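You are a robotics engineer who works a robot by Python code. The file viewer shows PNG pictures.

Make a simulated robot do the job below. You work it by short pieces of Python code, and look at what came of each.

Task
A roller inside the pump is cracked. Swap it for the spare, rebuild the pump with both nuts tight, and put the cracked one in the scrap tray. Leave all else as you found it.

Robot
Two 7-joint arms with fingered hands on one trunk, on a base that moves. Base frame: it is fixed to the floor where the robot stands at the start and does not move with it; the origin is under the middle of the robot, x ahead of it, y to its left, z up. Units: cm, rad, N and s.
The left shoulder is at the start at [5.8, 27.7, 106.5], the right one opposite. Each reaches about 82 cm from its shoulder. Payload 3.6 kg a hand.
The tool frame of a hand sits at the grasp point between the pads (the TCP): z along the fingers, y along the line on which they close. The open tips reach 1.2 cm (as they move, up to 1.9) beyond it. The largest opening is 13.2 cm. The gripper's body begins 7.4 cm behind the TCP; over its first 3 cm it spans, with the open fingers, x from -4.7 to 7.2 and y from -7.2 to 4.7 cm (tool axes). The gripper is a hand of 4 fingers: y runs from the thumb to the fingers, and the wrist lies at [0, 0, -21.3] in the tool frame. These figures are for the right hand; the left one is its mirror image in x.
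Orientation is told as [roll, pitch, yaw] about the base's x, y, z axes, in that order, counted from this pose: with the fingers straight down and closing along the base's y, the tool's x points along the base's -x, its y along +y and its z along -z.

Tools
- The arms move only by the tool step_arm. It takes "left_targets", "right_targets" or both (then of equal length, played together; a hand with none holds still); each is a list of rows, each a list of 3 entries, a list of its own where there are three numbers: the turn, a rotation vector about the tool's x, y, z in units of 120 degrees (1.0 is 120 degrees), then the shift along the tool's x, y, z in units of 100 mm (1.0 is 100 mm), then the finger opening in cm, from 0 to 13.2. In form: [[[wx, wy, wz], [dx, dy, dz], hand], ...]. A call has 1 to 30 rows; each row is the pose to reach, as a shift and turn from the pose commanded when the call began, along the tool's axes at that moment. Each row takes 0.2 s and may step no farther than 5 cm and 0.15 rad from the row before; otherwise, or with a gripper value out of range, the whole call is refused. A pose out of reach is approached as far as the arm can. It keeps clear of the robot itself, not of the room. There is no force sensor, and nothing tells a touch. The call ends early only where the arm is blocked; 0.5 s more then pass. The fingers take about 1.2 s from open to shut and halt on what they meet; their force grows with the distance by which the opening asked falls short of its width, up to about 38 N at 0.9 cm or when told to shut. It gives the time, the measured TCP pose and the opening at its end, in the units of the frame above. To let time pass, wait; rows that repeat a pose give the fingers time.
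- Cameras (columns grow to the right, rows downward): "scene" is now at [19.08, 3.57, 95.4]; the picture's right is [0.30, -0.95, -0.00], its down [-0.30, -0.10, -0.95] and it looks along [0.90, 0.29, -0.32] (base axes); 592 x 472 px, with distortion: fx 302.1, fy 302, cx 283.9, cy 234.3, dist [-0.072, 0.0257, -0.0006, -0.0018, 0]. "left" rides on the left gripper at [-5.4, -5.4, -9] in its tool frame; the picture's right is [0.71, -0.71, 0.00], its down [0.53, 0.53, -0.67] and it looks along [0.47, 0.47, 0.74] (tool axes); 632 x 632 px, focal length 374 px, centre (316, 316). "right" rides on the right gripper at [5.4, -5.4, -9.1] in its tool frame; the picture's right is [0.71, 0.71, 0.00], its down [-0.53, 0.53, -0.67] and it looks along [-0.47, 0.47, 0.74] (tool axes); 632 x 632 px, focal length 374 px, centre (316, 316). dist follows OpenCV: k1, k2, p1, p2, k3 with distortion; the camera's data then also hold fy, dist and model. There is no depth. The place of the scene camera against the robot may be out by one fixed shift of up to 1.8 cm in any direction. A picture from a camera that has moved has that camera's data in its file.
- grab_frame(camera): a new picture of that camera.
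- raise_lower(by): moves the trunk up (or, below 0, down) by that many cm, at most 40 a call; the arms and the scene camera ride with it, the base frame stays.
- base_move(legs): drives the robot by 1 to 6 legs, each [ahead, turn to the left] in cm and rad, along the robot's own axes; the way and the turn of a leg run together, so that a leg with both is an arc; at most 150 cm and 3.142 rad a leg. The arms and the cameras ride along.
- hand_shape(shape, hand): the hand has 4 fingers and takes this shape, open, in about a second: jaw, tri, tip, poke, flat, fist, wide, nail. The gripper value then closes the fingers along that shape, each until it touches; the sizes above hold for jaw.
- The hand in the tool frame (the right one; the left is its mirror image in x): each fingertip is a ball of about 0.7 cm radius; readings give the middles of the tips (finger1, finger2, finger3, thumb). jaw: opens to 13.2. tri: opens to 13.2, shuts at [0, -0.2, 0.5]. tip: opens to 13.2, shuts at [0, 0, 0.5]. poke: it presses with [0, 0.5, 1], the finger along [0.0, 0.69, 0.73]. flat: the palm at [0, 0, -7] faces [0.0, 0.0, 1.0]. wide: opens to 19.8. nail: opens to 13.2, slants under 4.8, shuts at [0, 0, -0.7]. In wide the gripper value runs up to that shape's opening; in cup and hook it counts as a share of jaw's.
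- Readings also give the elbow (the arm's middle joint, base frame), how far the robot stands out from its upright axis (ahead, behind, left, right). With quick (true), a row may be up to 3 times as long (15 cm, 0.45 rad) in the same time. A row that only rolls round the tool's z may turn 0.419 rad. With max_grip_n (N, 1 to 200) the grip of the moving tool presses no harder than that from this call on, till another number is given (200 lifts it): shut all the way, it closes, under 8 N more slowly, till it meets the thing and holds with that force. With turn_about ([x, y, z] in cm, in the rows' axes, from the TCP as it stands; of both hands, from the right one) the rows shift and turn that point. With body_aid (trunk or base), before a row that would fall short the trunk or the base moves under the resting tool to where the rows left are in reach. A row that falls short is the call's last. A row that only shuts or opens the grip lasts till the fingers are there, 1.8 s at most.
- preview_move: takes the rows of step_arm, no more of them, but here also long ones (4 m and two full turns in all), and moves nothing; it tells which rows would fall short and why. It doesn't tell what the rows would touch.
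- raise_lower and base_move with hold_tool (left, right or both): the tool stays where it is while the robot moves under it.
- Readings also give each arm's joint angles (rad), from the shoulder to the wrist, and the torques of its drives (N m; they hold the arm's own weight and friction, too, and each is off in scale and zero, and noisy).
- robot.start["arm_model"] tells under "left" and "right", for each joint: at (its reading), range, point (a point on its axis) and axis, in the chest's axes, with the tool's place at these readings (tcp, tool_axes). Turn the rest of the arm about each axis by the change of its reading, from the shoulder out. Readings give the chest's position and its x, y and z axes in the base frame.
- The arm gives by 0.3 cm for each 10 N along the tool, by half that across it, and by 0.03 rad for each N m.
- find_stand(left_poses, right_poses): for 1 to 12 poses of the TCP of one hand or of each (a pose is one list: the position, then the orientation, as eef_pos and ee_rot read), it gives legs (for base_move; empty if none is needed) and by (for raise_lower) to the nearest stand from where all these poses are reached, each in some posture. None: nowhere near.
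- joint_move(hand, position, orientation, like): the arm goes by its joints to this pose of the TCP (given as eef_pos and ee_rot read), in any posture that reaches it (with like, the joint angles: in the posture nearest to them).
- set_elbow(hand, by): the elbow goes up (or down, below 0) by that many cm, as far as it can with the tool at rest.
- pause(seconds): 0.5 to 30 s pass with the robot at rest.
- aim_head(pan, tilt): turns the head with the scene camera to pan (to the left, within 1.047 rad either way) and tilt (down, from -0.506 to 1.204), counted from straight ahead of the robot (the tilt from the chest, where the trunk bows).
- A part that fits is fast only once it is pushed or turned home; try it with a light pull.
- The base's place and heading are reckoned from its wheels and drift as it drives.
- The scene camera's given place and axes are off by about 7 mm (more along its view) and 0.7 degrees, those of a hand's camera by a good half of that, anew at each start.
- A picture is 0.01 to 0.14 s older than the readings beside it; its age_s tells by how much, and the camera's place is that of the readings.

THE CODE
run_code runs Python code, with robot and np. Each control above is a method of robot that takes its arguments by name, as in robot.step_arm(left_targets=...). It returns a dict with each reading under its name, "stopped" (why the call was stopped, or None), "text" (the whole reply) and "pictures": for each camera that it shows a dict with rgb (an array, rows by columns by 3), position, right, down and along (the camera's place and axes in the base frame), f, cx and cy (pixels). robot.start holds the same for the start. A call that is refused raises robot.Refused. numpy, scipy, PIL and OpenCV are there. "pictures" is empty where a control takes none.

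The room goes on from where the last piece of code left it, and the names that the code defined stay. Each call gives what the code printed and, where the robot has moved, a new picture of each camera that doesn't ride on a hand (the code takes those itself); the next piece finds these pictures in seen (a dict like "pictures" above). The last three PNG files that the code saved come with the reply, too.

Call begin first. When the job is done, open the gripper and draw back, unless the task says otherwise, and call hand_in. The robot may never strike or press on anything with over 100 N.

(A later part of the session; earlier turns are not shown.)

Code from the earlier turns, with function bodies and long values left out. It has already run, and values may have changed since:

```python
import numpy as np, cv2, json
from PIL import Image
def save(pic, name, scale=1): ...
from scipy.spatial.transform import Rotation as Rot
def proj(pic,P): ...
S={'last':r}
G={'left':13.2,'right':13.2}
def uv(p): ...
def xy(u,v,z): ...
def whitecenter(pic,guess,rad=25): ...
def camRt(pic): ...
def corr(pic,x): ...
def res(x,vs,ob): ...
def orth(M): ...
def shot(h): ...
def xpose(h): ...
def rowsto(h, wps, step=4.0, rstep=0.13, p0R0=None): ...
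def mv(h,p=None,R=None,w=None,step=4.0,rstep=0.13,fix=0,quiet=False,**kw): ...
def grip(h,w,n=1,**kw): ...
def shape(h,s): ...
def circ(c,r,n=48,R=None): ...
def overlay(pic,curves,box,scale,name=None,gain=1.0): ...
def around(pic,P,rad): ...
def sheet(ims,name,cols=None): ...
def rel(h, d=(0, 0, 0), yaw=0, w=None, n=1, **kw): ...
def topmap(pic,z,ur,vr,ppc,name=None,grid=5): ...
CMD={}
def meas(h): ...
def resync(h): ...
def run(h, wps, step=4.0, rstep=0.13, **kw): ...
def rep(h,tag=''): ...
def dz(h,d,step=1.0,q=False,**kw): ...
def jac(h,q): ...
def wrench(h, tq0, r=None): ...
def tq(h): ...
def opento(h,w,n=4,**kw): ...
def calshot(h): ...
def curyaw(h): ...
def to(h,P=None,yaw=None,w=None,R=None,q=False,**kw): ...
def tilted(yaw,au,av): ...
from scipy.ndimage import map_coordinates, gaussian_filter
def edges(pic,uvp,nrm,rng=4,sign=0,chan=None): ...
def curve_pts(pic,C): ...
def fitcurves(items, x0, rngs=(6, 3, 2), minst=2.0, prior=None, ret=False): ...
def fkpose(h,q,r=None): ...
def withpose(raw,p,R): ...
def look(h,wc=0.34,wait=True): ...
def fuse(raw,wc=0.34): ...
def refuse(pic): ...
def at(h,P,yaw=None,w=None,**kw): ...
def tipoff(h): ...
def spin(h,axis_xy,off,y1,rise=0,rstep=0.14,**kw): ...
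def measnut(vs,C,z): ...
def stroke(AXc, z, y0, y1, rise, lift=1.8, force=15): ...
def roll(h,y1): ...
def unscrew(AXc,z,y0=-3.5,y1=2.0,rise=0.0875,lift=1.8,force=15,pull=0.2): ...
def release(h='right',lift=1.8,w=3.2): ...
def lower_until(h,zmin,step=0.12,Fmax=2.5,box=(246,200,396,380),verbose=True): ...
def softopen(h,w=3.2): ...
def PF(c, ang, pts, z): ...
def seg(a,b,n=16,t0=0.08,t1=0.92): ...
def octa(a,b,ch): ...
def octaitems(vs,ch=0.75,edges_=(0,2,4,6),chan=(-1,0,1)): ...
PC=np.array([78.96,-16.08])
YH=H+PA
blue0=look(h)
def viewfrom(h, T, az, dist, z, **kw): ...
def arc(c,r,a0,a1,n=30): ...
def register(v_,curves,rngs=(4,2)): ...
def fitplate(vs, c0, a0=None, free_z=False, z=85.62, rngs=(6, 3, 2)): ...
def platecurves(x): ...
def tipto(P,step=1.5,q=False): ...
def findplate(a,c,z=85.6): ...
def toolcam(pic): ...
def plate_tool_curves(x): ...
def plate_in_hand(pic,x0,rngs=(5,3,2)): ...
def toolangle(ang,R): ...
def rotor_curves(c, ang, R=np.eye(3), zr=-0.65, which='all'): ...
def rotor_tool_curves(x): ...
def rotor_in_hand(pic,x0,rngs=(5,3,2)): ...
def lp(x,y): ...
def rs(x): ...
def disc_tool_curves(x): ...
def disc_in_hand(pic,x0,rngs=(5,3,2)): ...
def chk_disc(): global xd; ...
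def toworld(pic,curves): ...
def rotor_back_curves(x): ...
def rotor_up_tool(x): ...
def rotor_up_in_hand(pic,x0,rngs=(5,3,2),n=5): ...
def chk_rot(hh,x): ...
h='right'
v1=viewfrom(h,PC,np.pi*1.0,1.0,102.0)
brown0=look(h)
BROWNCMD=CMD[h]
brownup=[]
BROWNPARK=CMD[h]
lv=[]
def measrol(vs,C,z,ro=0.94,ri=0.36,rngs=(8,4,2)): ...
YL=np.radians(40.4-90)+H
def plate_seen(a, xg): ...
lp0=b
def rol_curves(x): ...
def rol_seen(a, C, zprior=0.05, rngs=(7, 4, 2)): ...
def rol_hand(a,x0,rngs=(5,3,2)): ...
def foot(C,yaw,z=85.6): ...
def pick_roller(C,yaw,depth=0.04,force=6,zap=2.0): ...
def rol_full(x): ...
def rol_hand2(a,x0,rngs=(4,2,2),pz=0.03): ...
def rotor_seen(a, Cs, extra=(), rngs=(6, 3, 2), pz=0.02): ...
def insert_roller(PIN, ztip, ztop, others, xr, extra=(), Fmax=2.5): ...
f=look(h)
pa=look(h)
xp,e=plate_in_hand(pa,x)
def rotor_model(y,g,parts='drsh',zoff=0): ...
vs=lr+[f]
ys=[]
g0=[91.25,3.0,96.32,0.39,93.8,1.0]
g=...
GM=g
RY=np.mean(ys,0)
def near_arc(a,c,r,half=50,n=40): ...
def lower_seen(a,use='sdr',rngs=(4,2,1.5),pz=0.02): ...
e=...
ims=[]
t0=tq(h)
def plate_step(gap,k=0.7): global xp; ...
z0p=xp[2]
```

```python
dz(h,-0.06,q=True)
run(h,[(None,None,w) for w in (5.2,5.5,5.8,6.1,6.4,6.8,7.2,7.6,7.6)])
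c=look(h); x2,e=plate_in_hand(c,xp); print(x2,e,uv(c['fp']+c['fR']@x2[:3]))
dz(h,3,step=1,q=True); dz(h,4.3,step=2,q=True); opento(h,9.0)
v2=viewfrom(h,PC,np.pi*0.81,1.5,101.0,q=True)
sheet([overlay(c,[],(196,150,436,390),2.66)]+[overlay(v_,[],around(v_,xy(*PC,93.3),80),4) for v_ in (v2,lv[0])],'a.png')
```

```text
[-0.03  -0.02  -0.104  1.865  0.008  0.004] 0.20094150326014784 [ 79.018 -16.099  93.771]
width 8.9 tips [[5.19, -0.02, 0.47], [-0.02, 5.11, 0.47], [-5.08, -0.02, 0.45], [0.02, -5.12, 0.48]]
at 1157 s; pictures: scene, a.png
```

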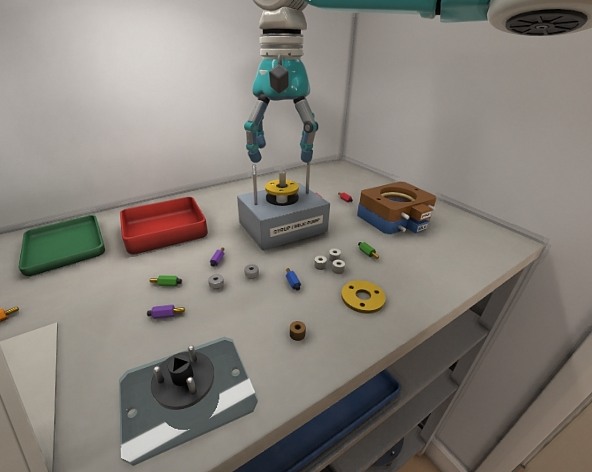

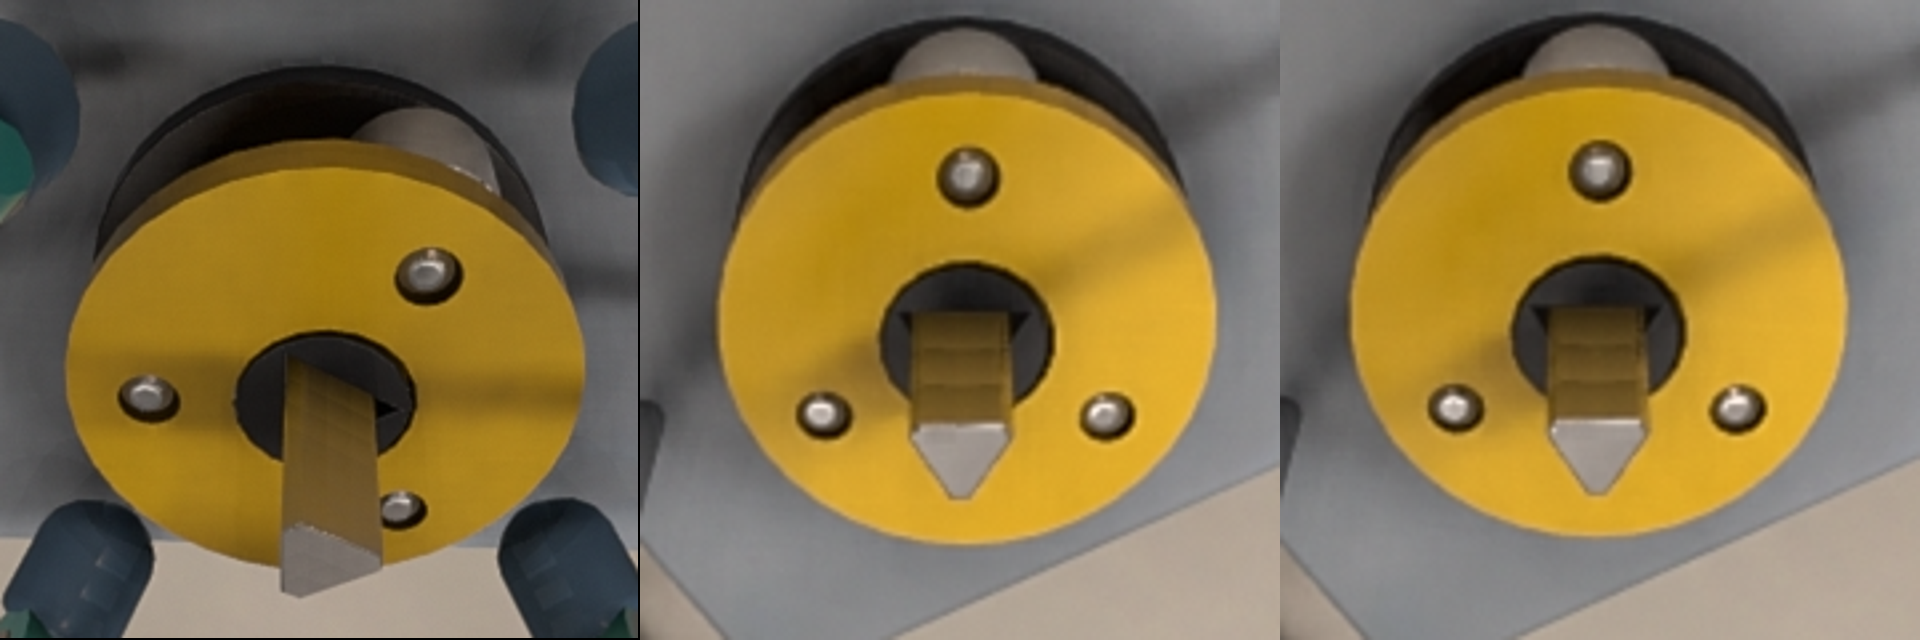

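```python
bp=uv(BROWNPARK[0]); print(bp)
to(h,[72,-27,102],YH,q=True)
shape(h,'wide'); opento(h,14.6)
to(h,[bp[0],bp[1],99],YH,step=3,q=True)
to(h,[bp[0],bp[1],91.5],YH,step=2.5)
def hous_curves(x,rb=3.6,rh=0.42,ds=5.2):
    # x: middle of the top face in the tool frame, turn about tool z, two tilts
    R=Rot.from_rotvec([x[4],x[5],0]).as_matrix()@Rot.from_rotvec([0,0,x[3]]).as_matrix(); c=np.array(x[:3]); P=lambda a,b:c+R@np.array([a,b,0])
    return [circ(c,rb,120,R),circ(P(0,ds),rh,24,R),circ(P(0,-ds),rh,24,R),seg(P(4.8,-5.3),P(4.8,-1.8),16),seg(P(4.8,1.8),P(4.8,5.3),16),seg(P(1.5,-6.2),P(4.0,-6.2),12),seg(P(-4.8,2.5),P(-4.8,5.3),10)]
def hous_in_hand(a,x0,rngs=(6,3,2),idx=(0,1,2)):
    t=toolcam(a); x,e,k=fitcurves([(t,lambda x,i=i:hous_curves(x)[i],0,None) for i in idx],x0,rngs=rngs,minst=1.5,prior=[3,3,3,1,0.02,0.02]); return x,e
xb0,e=hous_in_hand(brown0,[-1.25,0,-0.62,0,0,0]); print(xb0,e)
xl0,e=hous_in_hand(blue0,[-1.2,0,-0.72,0,0,0]); print(xl0,e)
a=look(h); x,e=hous_in_hand(a,[-1.25,0,1.3,0,0,0],rngs=(10,6,3,2)); print(x,e)
sheet([overlay(toolcam(brown0),hous_curves(xb0),(60,30,560,480),1.8),overlay(toolcam(a),hous_curves(x),(60,30,560,480),1.8)],'a.png')
```

```text
[ 69.4  -37.55  89.45]
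width 14.28 tips [[8.01, -0.02, 0.1], [0.02, 7.88, 0.21], [-7.86, -0.08, 0.26], [0.03, -8.02, 0.08]]
 right cmd [ 69.4  -37.55  91.5 ] err [ 0.03  0.11 -0.01] rerr [ 0.001  0.002 -0.003] w 14.28 q7 -1.401 elb [ 41. -37. 120.] tq [11.13, 10.77, 4.81, 0.43, -0.03, 0.03, 0.09]
[-1.269 -0.049 -0.671 -0.009  0.002 -0.002] 0.15380812355071036
[-1.184 -0.064 -0.718 -0.005  0.005  0.001] 0.12668415480568954
[-1.147 -0.325  1.222 -0.005  0.     0.007] 0.13883318127021263
at 1166 s; pictures: scene, a.png
```

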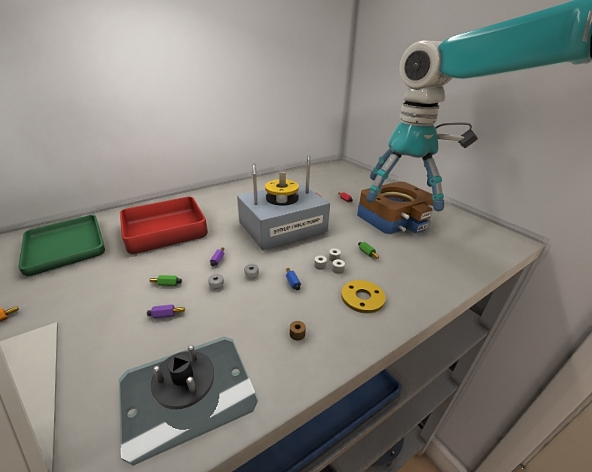

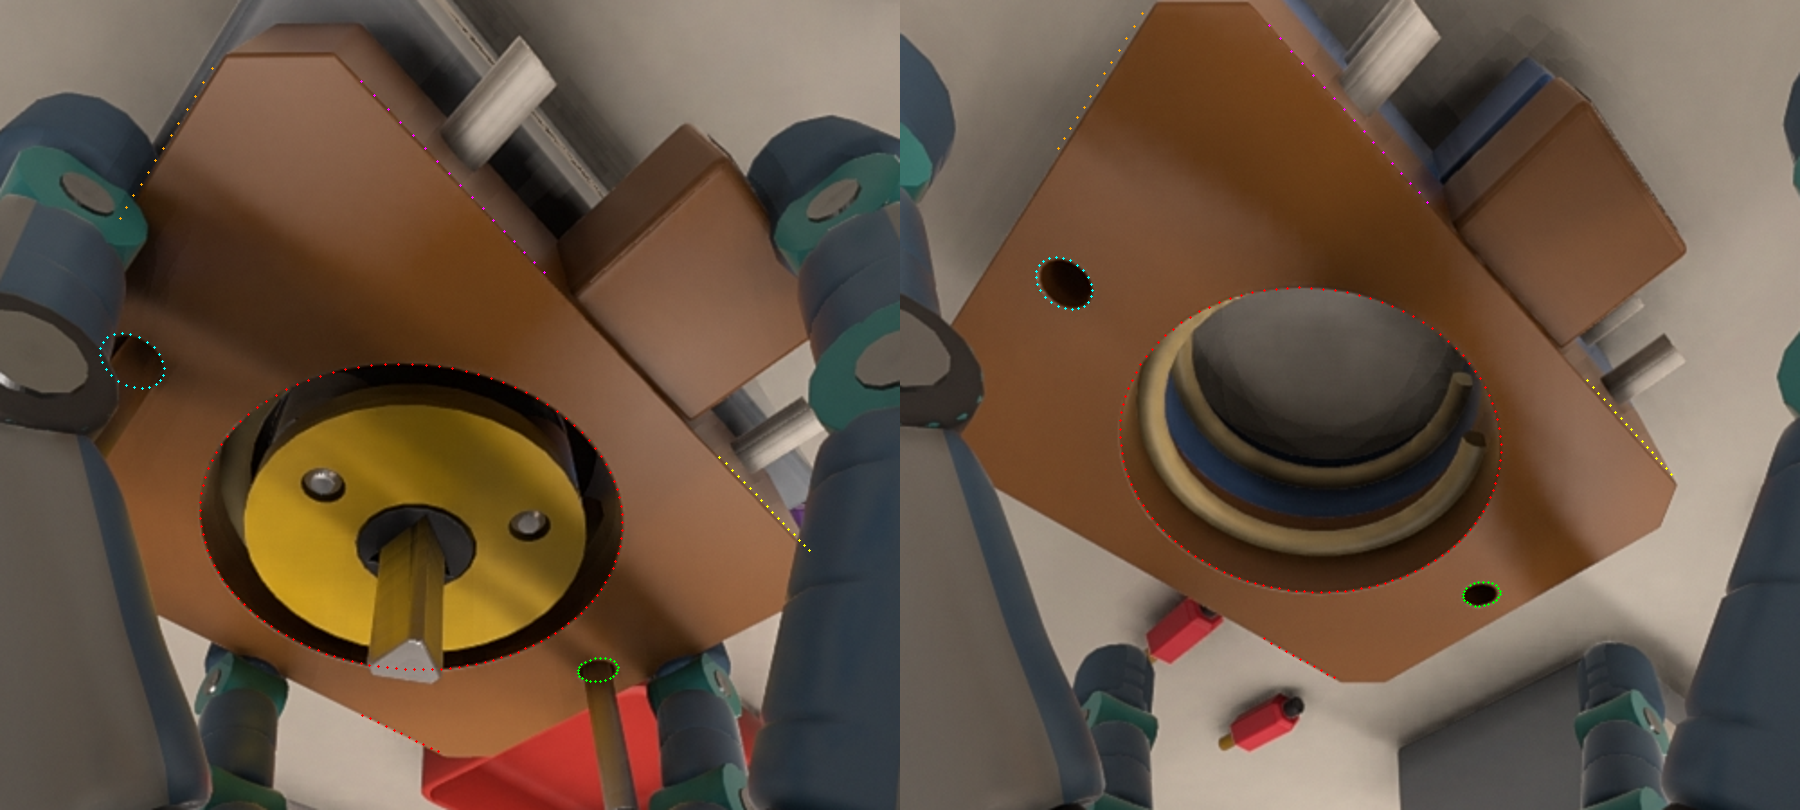

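```python
tgt=np.array([-1.24,-0.05,-0.70])
run(h,[(CMD[h][0]+CMD[h][1]@(x[:3]-tgt),None,None)],step=0.8)
a=look(h); x,e=hous_in_hand(a,[*tgt,0,0,0]); print(x,e); t0=tq(h)
run(h,[(None,None,w) for w in (13.8,13.2,12.6,12.0,11.4,10.5,10.5,10.5)],max_grip_n=16)
b=look(h); x,e=hous_in_hand(b,x); print(x,e,S['last']['right_width'],S['last']['right_fingertips'],np.round(wrench(h,t0),1))
dz(h,0.8,step=0.4,q=True); b=look(h,wait=False); x,e=hous_in_hand(b,x); print(x,e,S['last']['right_width'],np.round(wrench(h,t0),1))
if x[2]<-0.4:
    dz(h,11.8,step=2.5,q=True); b=look(h,wait=False); x,e=hous_in_hand(b,x); print(x,e,S['last']['right_width'],np.round(wrench(h,t0),1))
xh=x; save(b,'a.png')
```

```text
[-1.213  0.107 -0.723  0.004  0.004  0.005] 0.17537319201904297
[-1.197 -0.056 -0.619  0.011  0.012 -0.007] 0.19481073180836572 12.06 [[6.03, 0.06, 0.78], [0.0, 6.14, 0.69], [-6.1, -0.09, 0.79], [0.02, -6.62, 0.7]] [0.4 0.7 1.3]
[-1.16  -0.159 -0.677 -0.003  0.004  0.006] 0.15479484512327468 12.06 [ 0.6 -0.1 -2.4]
[-1.187 -0.16  -0.643 -0.004  0.     0.003] 0.17457485167083558 12.15 [-0.5 -0.2 -1. ]
at 1173 s; pictures: scene, a.png
```

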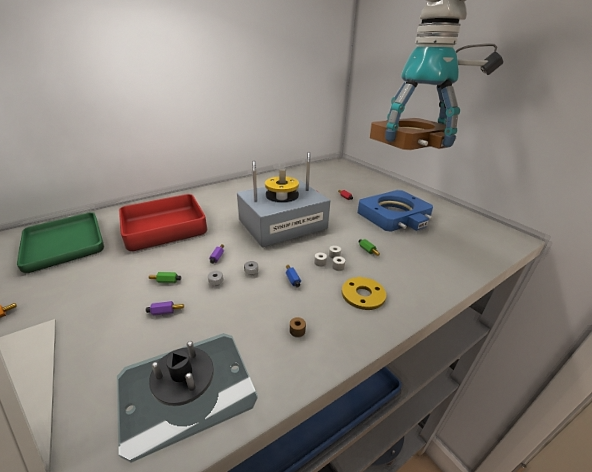

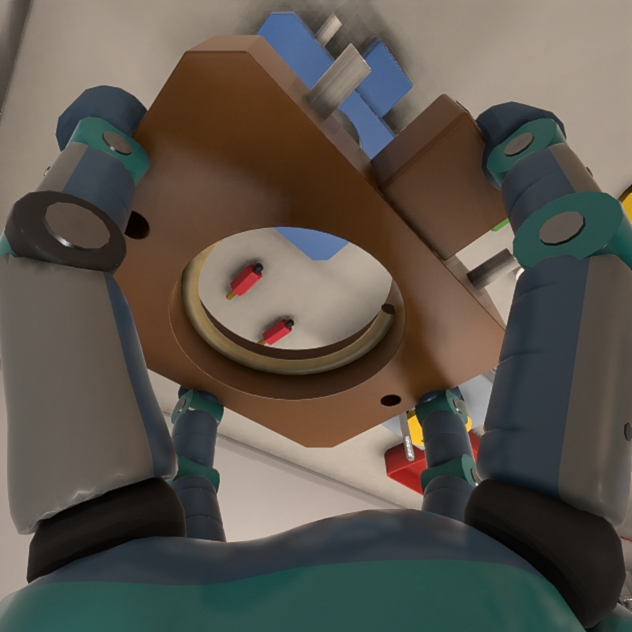

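```python
def hous_world(a,x):
    R=a['fR']@Rot.from_rotvec([x[4],x[5],0]).as_matrix()@Rot.from_rotvec([0,0,x[3]]).as_matrix()
    top=a['fp']+a['fR']@x[:3]; bot=top+R[:,2]*2.6; ex=uv(-R[:,0]); n=uv(-R[:,2])
    return uv(bot),np.arctan2(ex[1],ex[0]),n[:2]
for v_,xx in [(brown0,xb0),(blue0,xl0)]+[(b_[1],xb0) for b_ in brownup]:
    xx,e=hous_in_hand(v_,xx); w_=hous_world(v_,xx); print(w_[0],round(w_[1],4),w_[2],round(e,2))
bc=uv(BROWNCMD[0])
to(h,[bc[0]+0.1,bc[1]+0.15,102.3],YH,step=3,q=True)
a=look(h); xh,e=hous_in_hand(a,xh); print('now',xh,hous_world(a,xh))
sheet([Image.fromarray(a['rgb']),Image.fromarray(brownup[-1][1]['rgb'])],'a.png')
```

```text
[ 78.908 -16.227  91.294] -0.0709 [0.002 0.003] 0.15
[ 78.907 -16.211  93.895] -0.0738 [0.003 0.003] 0.12
[ 78.743 -16.17   92.923] -0.0754 [0.006 0.002] 0.17
[ 78.704 -16.263  93.577] -0.0735 [0.01  0.001] 0.17
[ 78.847 -16.256  94.507] -0.0771 [ 0.009 -0.   ] 0.14
[ 78.869 -16.211  95.204] -0.0799 [0.006 0.001] 0.18
[ 78.831 -16.202  95.957] -0.0779 [0.005 0.003] 0.18
[ 78.859 -16.18   96.908] -0.0727 [0.007 0.001] 0.21
[ 78.816 -16.212  97.697] -0.0722 [ 0.009 -0.001] 0.21
[ 78.863 -16.22   98.527] -0.0706 [0.011 0.001] 0.16
[ 78.679 -16.296  99.367] -0.0716 [0.011 0.   ] 0.16
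[ 78.756 -16.25  100.056] -0.0701 [ 0.012 -0.003] 0.14
now [-1.165 -0.183 -0.68  -0.002  0.008  0.006] (array([ 78.925, -16.107, 100.405]), np.float64(-0.07664996082720336), array([0.009, 0.007]))
at 1175 s; pictures: scene, a.png
```

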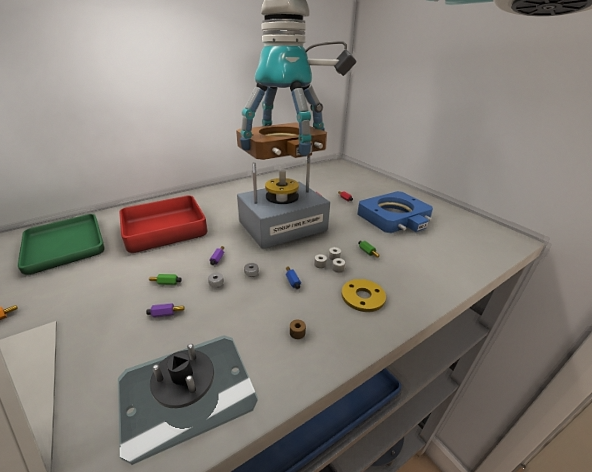

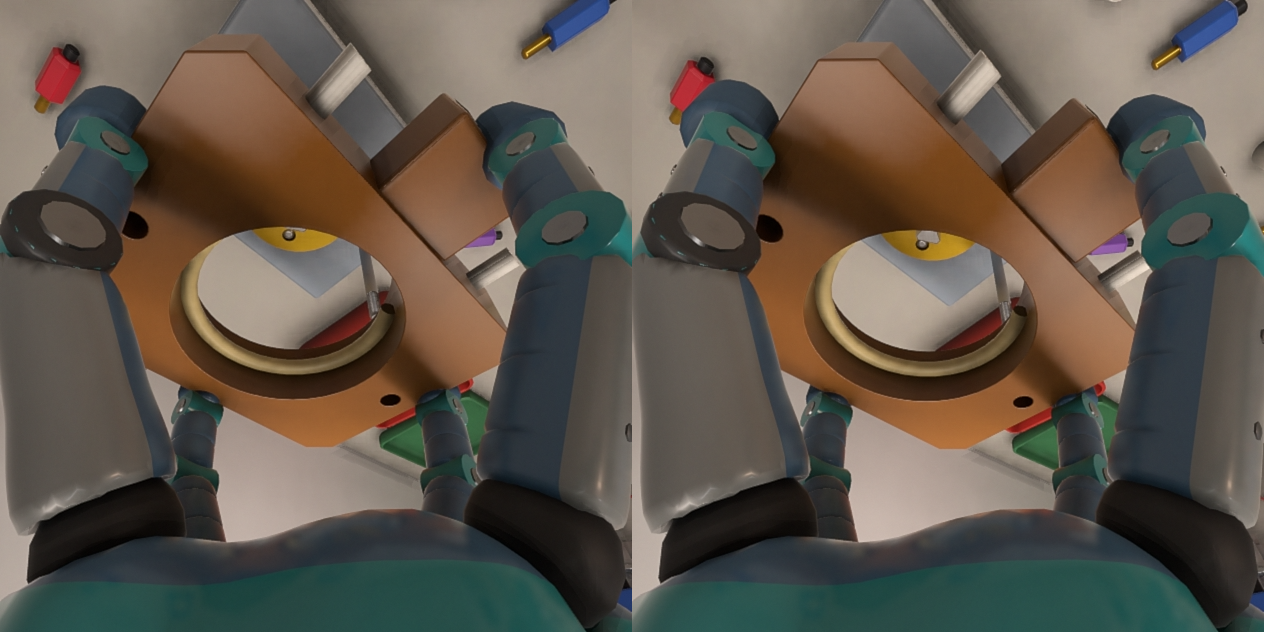

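```python
HT=np.array([78.91,-16.15]); HA=-0.074
def hous_down(zs,xh,t0,Fmax=4.0,k=0.6):
    ims=[]
    for z in zs:
        a=look(h,wait=z is None or z>97.8); xh,e=hous_in_hand(a,xh); bot,ang,n=hous_world(a,xh); F=wrench(h,t0); ims.append(a)
        print('bottom',np.round(bot,2),'ang',round(ang,3),'n',n,'hand',np.round(xh[:3],2),'F',np.round(F,1),'w',S['last']['right_width'])
        if F[2]>Fmax or np.hypot(*n)>0.035: print('stop'); break
        if z is None: break
        d=(HT-bot[:2])*k if bot[2]>98.3 else np.clip(F[:2]*0.015,-0.05,0.05)
        R=Rot.from_rotvec([0,0,(HA-ang)*k if bot[2]>98.3 else 0]).as_matrix()@CMD[h][1]
        run(h,[(CMD[h][0]+xy(d[0],d[1],z-bot[2]),R,None)],step=0.8)
    return xh,ims
t0=tq(h)
xh,ims=hous_down([99.4,98.8,98.5,98.2,97.9,97.4,96.6,95.8,95.0,None],xh,t0)
save(ims[-1],'a.png')
```

```text
bottom [ 78.93 -16.1  100.42] ang -0.077 n [0.008 0.007] hand [-1.16 -0.18 -0.68] F [-0.2  0.4  0.8] w 12.0
bottom [ 78.88 -16.13  99.32] ang -0.075 n [0.008 0.008] hand [-1.17 -0.18 -0.67] F [-0.2  0.2  0.6] w 12.0
bottom [ 78.85 -16.23  98.87] ang -0.075 n [0.008 0.011] hand [-1.16 -0.18 -0.69] F [-0.3  0.4  0.9] w 11.96
bottom [ 78.97 -16.22  98.48] ang -0.074 n [0.008 0.014] hand [-1.16 -0.18 -0.69] F [-0.2  0.3  0.1] w 11.96
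bottom [ 78.91 -16.16  98.15] ang -0.075 n [0.007 0.008] hand [-1.16 -0.19 -0.67] F [-1.   0.3  1.3] w 11.99
bottom [ 78.87 -16.12  97.91] ang -0.077 n [0.008 0.007] hand [-1.17 -0.19 -0.67] F [-0.2  0.2  0.7] w 12.0
bottom [ 78.93 -16.11  97.43] ang -0.076 n [0.007 0.007] hand [-1.17 -0.19 -0.67] F [ 0.1 -0.3 -0.3] w 12.0
bottom [ 78.93 -16.14  96.75] ang -0.076 n [0.005 0.005] hand [-1.16 -0.21 -0.68] F [-1.2 -1.8  4.4] w 12.04
stop
at 1183 s; pictures: scene, a.png
```

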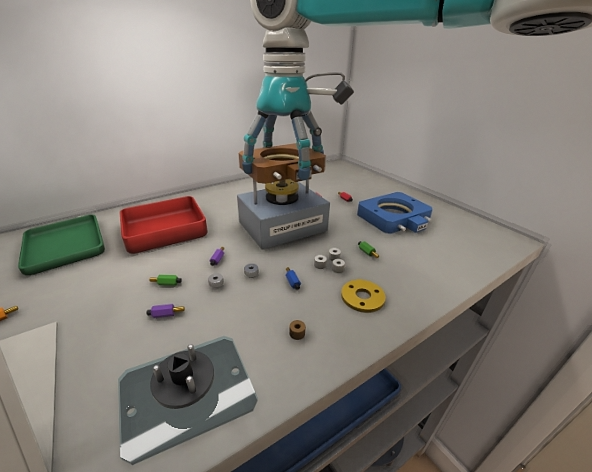

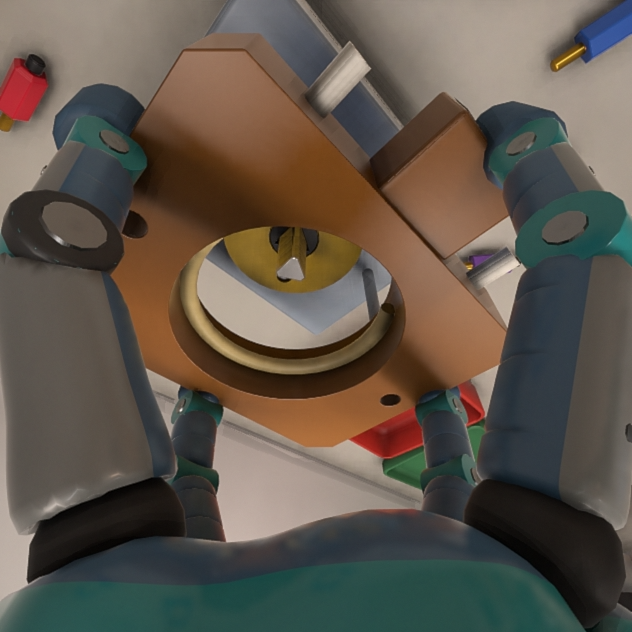

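```python
run(h,[(CMD[h][0]+xy(-0.04,-0.06,0),None,None)])
xh,ims=hous_down([96.1,95.4,94.7,94.1,93.5,92.9,92.3,91.8,91.5,None],xh,t0,Fmax=7)
save(ims[-1],'a.png')
```

```text
bottom [ 78.83 -16.2   96.56] ang -0.075 n [0.007 0.008] hand [-1.16 -0.2  -0.67] F [ 0.4  0.3 -0.6] w 12.01
bottom [ 78.86 -16.2   96.13] ang -0.081 n [0.005 0.009] hand [-1.17 -0.19 -0.67] F [-0.1 -0.   1.2] w 11.96
bottom [ 78.88 -16.22  95.37] ang -0.074 n [0.005 0.01 ] hand [-1.17 -0.19 -0.67] F [ 0.   0.4 -0.3] w 11.98
bottom [ 78.83 -16.23  94.79] ang -0.068 n [0.006 0.01 ] hand [-1.17 -0.19 -0.67] F [ 0.4 -0.7  0.5] w 11.98
bottom [ 78.79 -16.19  94.07] ang -0.071 n [0.007 0.007] hand [-1.18 -0.19 -0.67] F [0.8 0.4 0.5] w 11.98
bottom [ 78.83 -16.15  93.48] ang -0.07 n [0.009 0.008] hand [-1.17 -0.19 -0.67] F [-0.1  0.3  0.4] w 11.91
bottom [ 78.85 -16.12  92.87] ang -0.07 n [0.01  0.009] hand [-1.18 -0.19 -0.68] F [ 0.1 -0.  -0.2] w 11.95
bottom [ 78.86 -16.22  92.26] ang -0.072 n [0.009 0.011] hand [-1.17 -0.18 -0.67] F [-0.8  0.2  1.8] w 11.95
bottom [ 78.95 -16.16  91.83] ang -0.072 n [0.008 0.01 ] hand [-1.17 -0.18 -0.67] F [-0.7  0.   1.8] w 11.95
bottom [ 78.86 -16.13  91.47] ang -0.072 n [0.009 0.011] hand [-1.18 -0.18 -0.66] F [ 0.1  0.4 -0.2] w 11.95
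at 1191 s; pictures: scene, a.png
```

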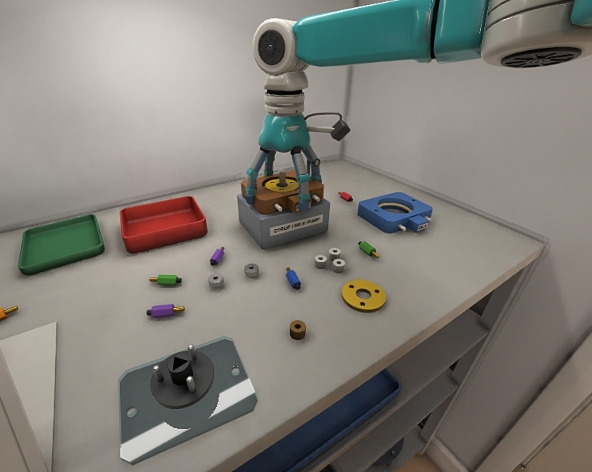

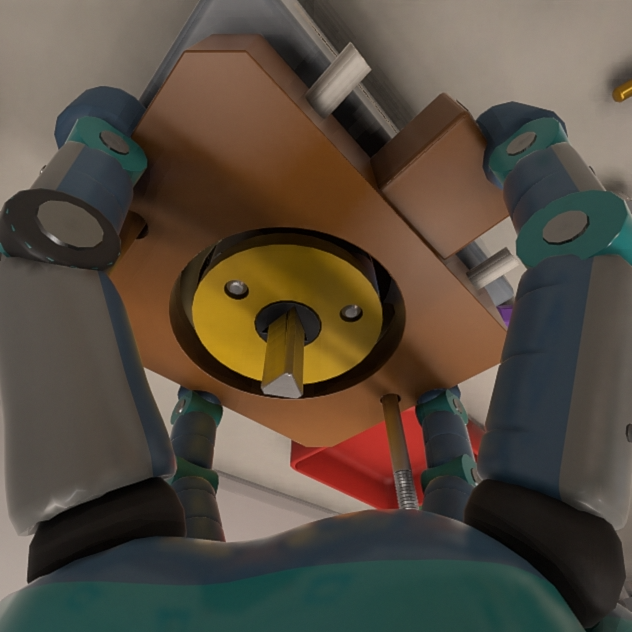

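```python
o=lower_until(h,CMD[h][0][2]-0.45,step=0.11,Fmax=3.5)
run(h,[(None,None,w) for w in (12.0,12.6,13.2,13.9,14.6,14.6,14.6)]); a=look(h); xh,e=hous_in_hand(a,xh); print(hous_world(a,xh))
dz(h,9,step=1.5,q=True)
shape(h,'jaw'); G[h]=13.2; opento(h,7.6,6)
v3=viewfrom(h,PC,np.pi*1.0,1.0,102.0,q=True)
sheet([overlay(v_,[],around(v_,xy(*PC,93.8),170),2.6) for v_ in (v3,v1)],'a.png')
```

```text
z 93.34 err [ 0.02 -0.04 -0.01] F [-0.1 -0.1  1.5] w 11.94
  z 93.23 err [-0.01 -0.12 -0.  ] F [-0.1 -0.3  1.4] w 11.95
  z 93.12 err [ 0.02 -0.09  0.18] F [-0.  -0.8  4. ] w 11.95
(array([ 78.872, -16.224,  91.304]), np.float64(-0.07064204436237469), array([0.005, 0.005]))
width 7.61 tips [[4.38, 0.03, 0.5], [-0.04, 4.52, 0.48], [-4.36, -0.05, 0.47], [0.01, -4.47, 0.52]]
at 1208 s; pictures: scene, a.png
```

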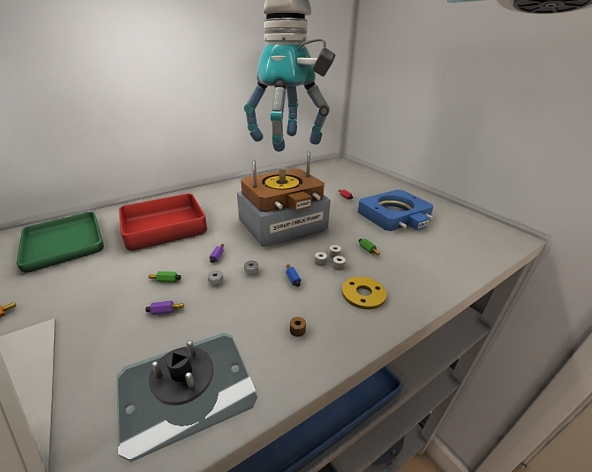

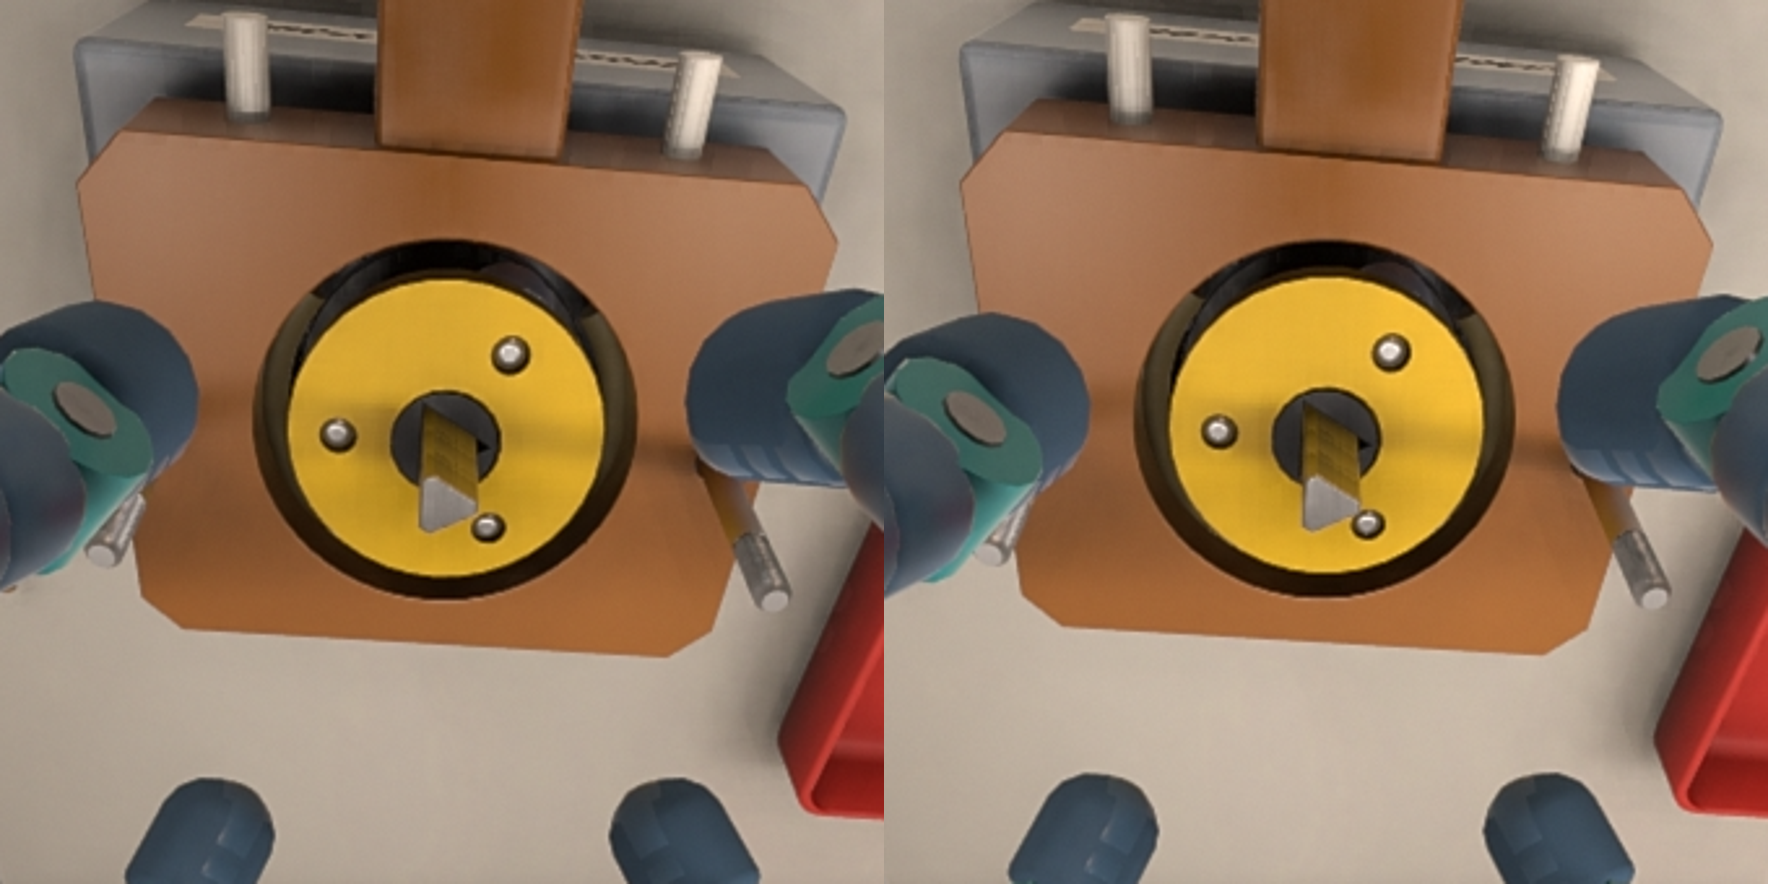

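```python
refs=[]
for yw,z in ((YL+np.pi/2,99.5),(YL-np.pi/2,99.5),(YL,99.5),(YL,97.0)):
    if abs(yw-curyaw(h))>0.1: at(h,[RY[0],RY[1],101.5],None,q=True); roll(h,yw)
    at(h,[RY[0],RY[1],z],yw,q=True,step=1.5); refs.append(look(h))
def hw_curves(y,ztop,parts=(0,1,2,3,4,5,6,7,8,9)):
    # housing in the counter frame: y=[u,v,dz,angle]
    z=ztop+y[2]; P=lambda a,b:PF(y[:2],y[3],[(a,b)],z)[0]
    c=[circ(P(0,0),3.6,120),seg(P(-4.8,-5.3),P(-4.8,-1.8),16),seg(P(-4.8,1.8),P(-4.8,5.3),16),seg(P(4.8,-5.2),P(4.8,5.2),30),seg(P(-4.0,-6.15),P(4.0,-6.15),24),seg(P(-4.0,6.15),P(4.0,6.15),24)]
    return [c[i] for i in parts if i<len(c)]
def hous_seen(a,y0,ztop,parts=(0,1,2,3),rngs=(5,3,2),pz=0.05):
    n=len(hw_curves(y0,ztop,parts)); y,e,k=fitcurves([(a,lambda y,i=i:hw_curves(y,ztop,parts)[i],0,None) for i in range(n)],y0,rngs=rngs,minst=2,prior=[1,1,pz*3,1]); return y,e
ims=[]
for v_ in refs:
    y,e=hous_seen(v_,[78.9,-16.18,0,-0.072],93.85)
    hb,e2,k=fitcurves([(v_,lambda x:circ(xy(x[0],x[1],93.75+y[2]),1.06,48),0,(1,0.7,-1)),(v_,lambda x:circ(xy(x[0],x[1],93.75+y[2]),2.99,96),0,(1,0.7,-1))],RY[:2],rngs=(3,2))
    g=GM.copy(); g[3]=0.385
    sh,e3,k=fitcurves([(v_,lambda x,i=i:rotor_model([x[0],x[1],y[2],x[2]],g,'s')[i],0,None) for i in range(3)],[*hb,0.444],rngs=(3,2),prior=[1,1,0.01])
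    print(y,round(e,2),'plate-hous',hb-y[:2],'shaft-hous',sh[:2]-y[:2],round(sh[2],3),round(e3,2))
    ims.append(overlay(v_,hw_curves(y,93.85)+rotor_model([sh[0],sh[1],y[2],sh[2]],g,'s'),around(v_,xy(*PC,94.3),160),2.0))
sheet(ims,'a.png',2)
```

```text
[ 78.92  -16.191   0.02   -0.071] 0.22 plate-hous [0.054 0.037] shaft-hous [-0.022 -0.035] 0.444 0.37
[ 78.93  -16.127   0.038  -0.073] 0.16 plate-hous [ 0.052 -0.003] shaft-hous [-0.03  -0.085] 0.444 0.18
[ 78.881 -16.167   0.015  -0.081] 0.21 plate-hous [0.074 0.016] shaft-hous [ 0.011 -0.046] 0.444 0.25
[ 78.891 -16.072   0.035  -0.067] 0.25 plate-hous [0.07  0.015] shaft-hous [ 0.01  -0.053] 0.444 0.23
at 1219 s; pictures: scene, a.png
```

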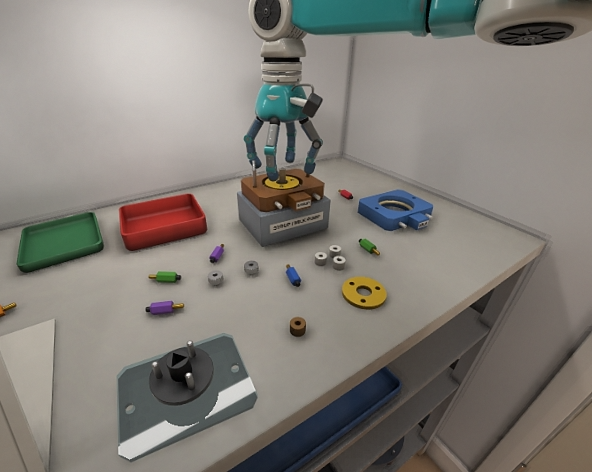

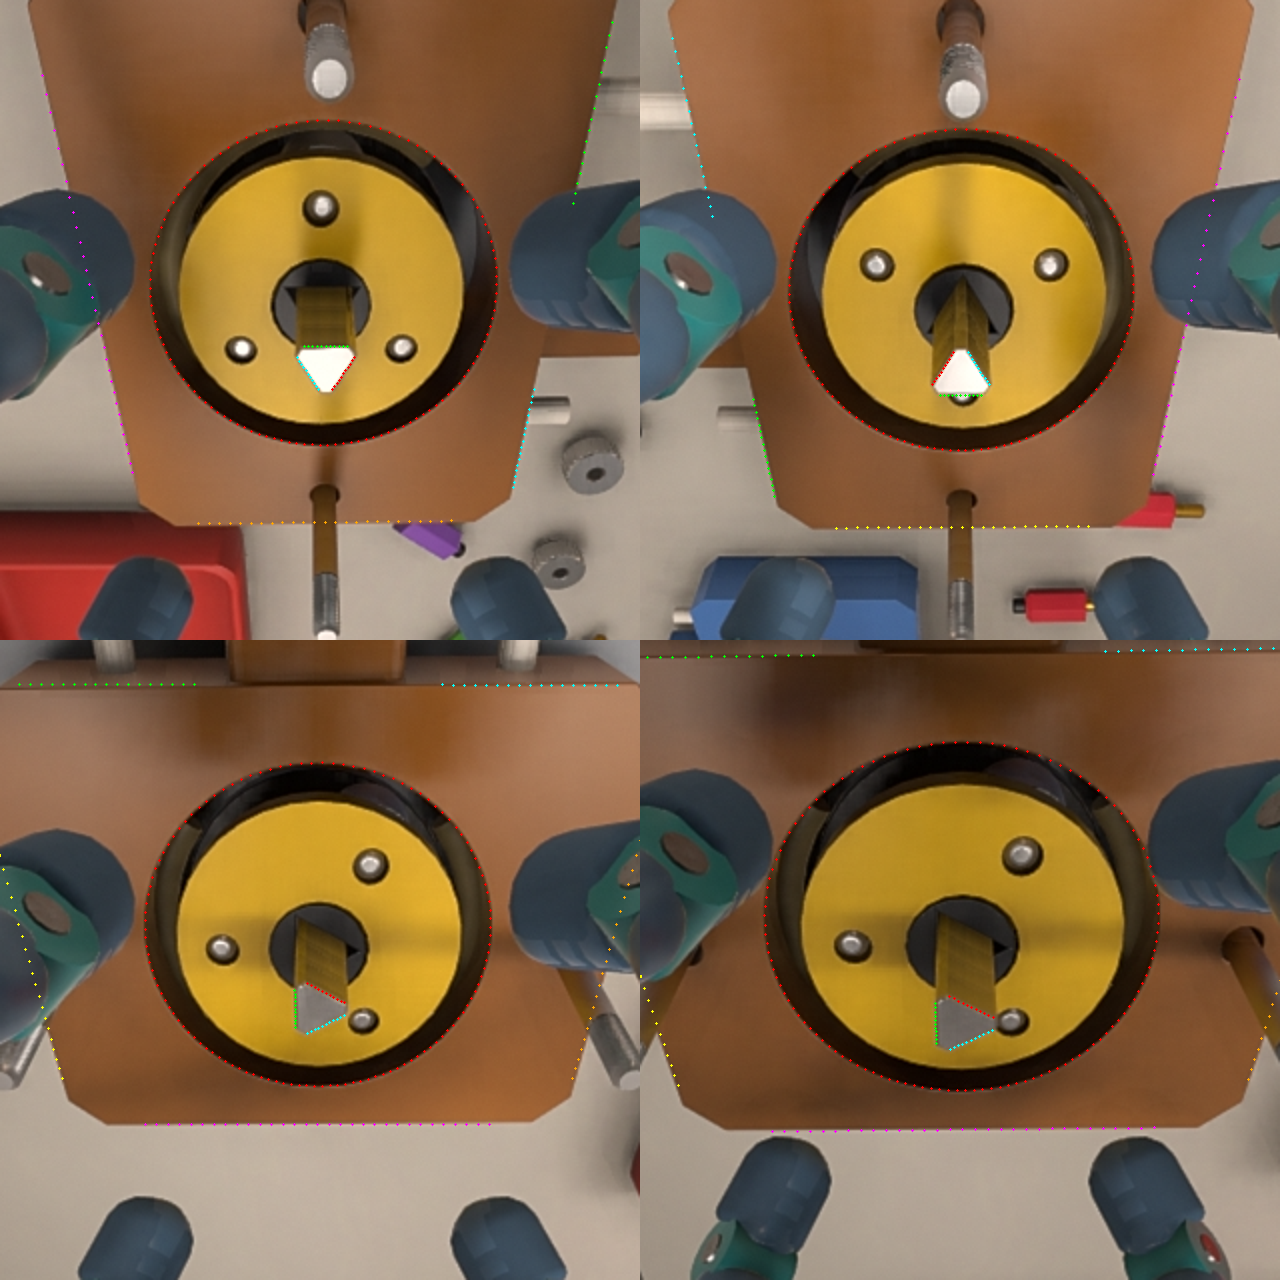

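```python
SH_OFF=np.array([0.0,-0.052]); HB0=np.array([78.9,-16.15,0,-0.073])
dz(h,5,step=2,q=True)
at(h,[56.5,9.4,100],YL,q=True)
at(h,[56.5,9.4,92.0],YL,step=3)
a=look(h)
c0=a['fR'].T@(xy(56.55,9.47,87.58)-a['fp'])
best=None
for ang in np.arange(0,2*np.pi/3,0.15):
    x,e=rotor_up_in_hand(a,[*c0,ang,0,0],rngs=(7,4,2))
    t=toolcam(a); g=a['rgb'].astype(float).mean(2); q=np.array([proj(t,c.mean(0))[0] for c in rotor_up_tool(x)[5:]]); sc_=map_coordinates(g,[q[:,1],q[:,0]],order=1).mean()
    if best is None or sc_>best[0]: best=(sc_,x,e)
print(best); x=best[1]; print(uv(a['fp']+a['fR']@x[:3]))
overlay(toolcam(a),rotor_up_tool(x),(196,110,436,350),4,'a.png',gain=1.4)
```

```text
right cmd [56.56  9.51 91.94] err [ 0.13 -0.05 -0.28] rerr [-0.001 -0.002  0.003] w 7.62 q7 0.803 elb [ 52. -19. 113.] tq [11.94, 3.12, 4.88, 1.96, -0.05, 0.07, -0.04]
(np.float64(205.01793966923506), array([ 0.161, -0.312,  4.069,  1.029,  0.015,  0.019]), 0.4624956638207033)
[56.292  9.35  87.721]
at 1224 s; pictures: scene, a.png
```

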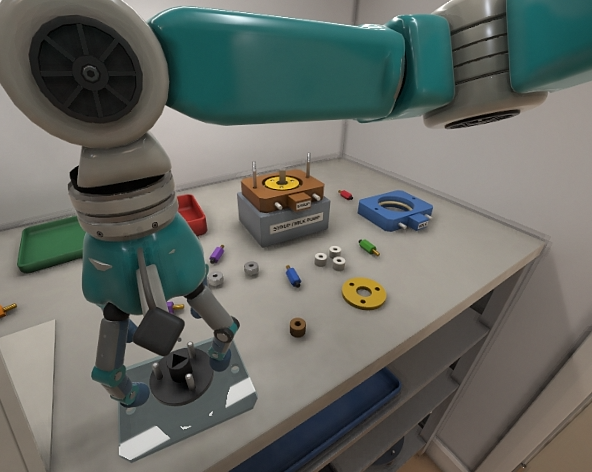

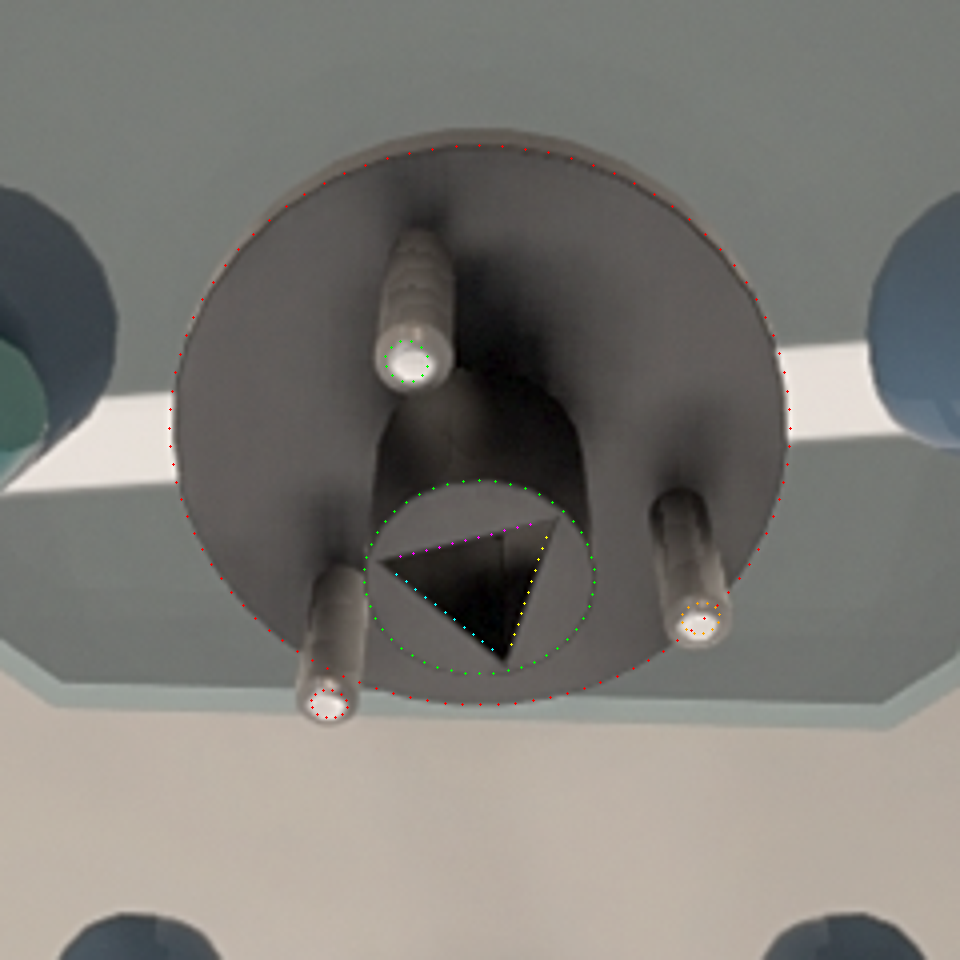

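```python
def rotor_up_tool(x,HH=2.08,PH=1.97):
    R=Rot.from_rotvec([x[4],x[5],0]).as_matrix(); c=np.array(x[:3]); up=-R[:,2]
    V=[c+up*HH+R@np.array([0.88*np.cos(x[3]+np.pi/3+k*2*np.pi/3),0.88*np.sin(x[3]+np.pi/3+k*2*np.pi/3),0]) for k in range(3)]
    pins=[circ(c+up*PH+R@np.array([2.05*np.cos(x[3]+k*2*np.pi/3),2.05*np.sin(x[3]+k*2*np.pi/3),0]),0.16,12,R) for k in range(3)]
    return [circ(c,2.99,96,R),circ(c+up*HH,1.0,48,R)]+[seg(V[k],V[(k+1)%3],10,0.12,0.88) for k in range(3)]+pins
x,e=rotor_up_in_hand(a,x,rngs=(3,2,1.5),n=8); print(x,e,uv(a['fp']+a['fR']@x[:3]))
RC0=uv(a['fp']+a['fR']@x[:3]); YRP=YL+(1.834-x[3]); print(YRP)
to(h,uv(CMD[h][0]+CMD[h][1]@np.array([x[0],x[1],0])),YRP,q=True)
dz(h,-2,q=True)
b=look(h); c0=b['fR'].T@(xy(*RC0)-b['fp']); x,e=rotor_up_in_hand(b,[*c0,1.834,0,0],rngs=(6,3,2,1.5),n=8); print(x,e,uv(b['fp']+b['fR']@x[:3]))
run(h,[(CMD[h][0]+CMD[h][1]@np.array([x[0],x[1]+0.05,x[2]-0.7]),None,None)],step=0.8)
c=look(h); x,e=rotor_up_in_hand(c,[0,-0.05,0.7,1.834,0,0],rngs=(6,3,2,1.5),n=8); print(x,e,uv(c['fp']+c['fR']@x[:3]))
sheet([overlay(toolcam(b),[],(196,150,436,400),3.5,gain=1.4),overlay(toolcam(c),rotor_up_tool(x),(196,150,436,400),3.5,gain=1.4)],'a.png')
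```

```text
[ 0.121 -0.273  4.187  1.047  0.007  0.013] 0.3332529438658014 [56.347  9.345 87.603]
0.23120202923978006
[-0.159 -0.134  2.377  1.831  0.004  0.008] 0.27444287965158265 [56.381  9.315 87.637]
[-0.03   0.034  0.664  1.83   0.005  0.009] 0.28695690423124554 [56.386  9.279 87.582]
at 1229 s; pictures: scene, a.png
```

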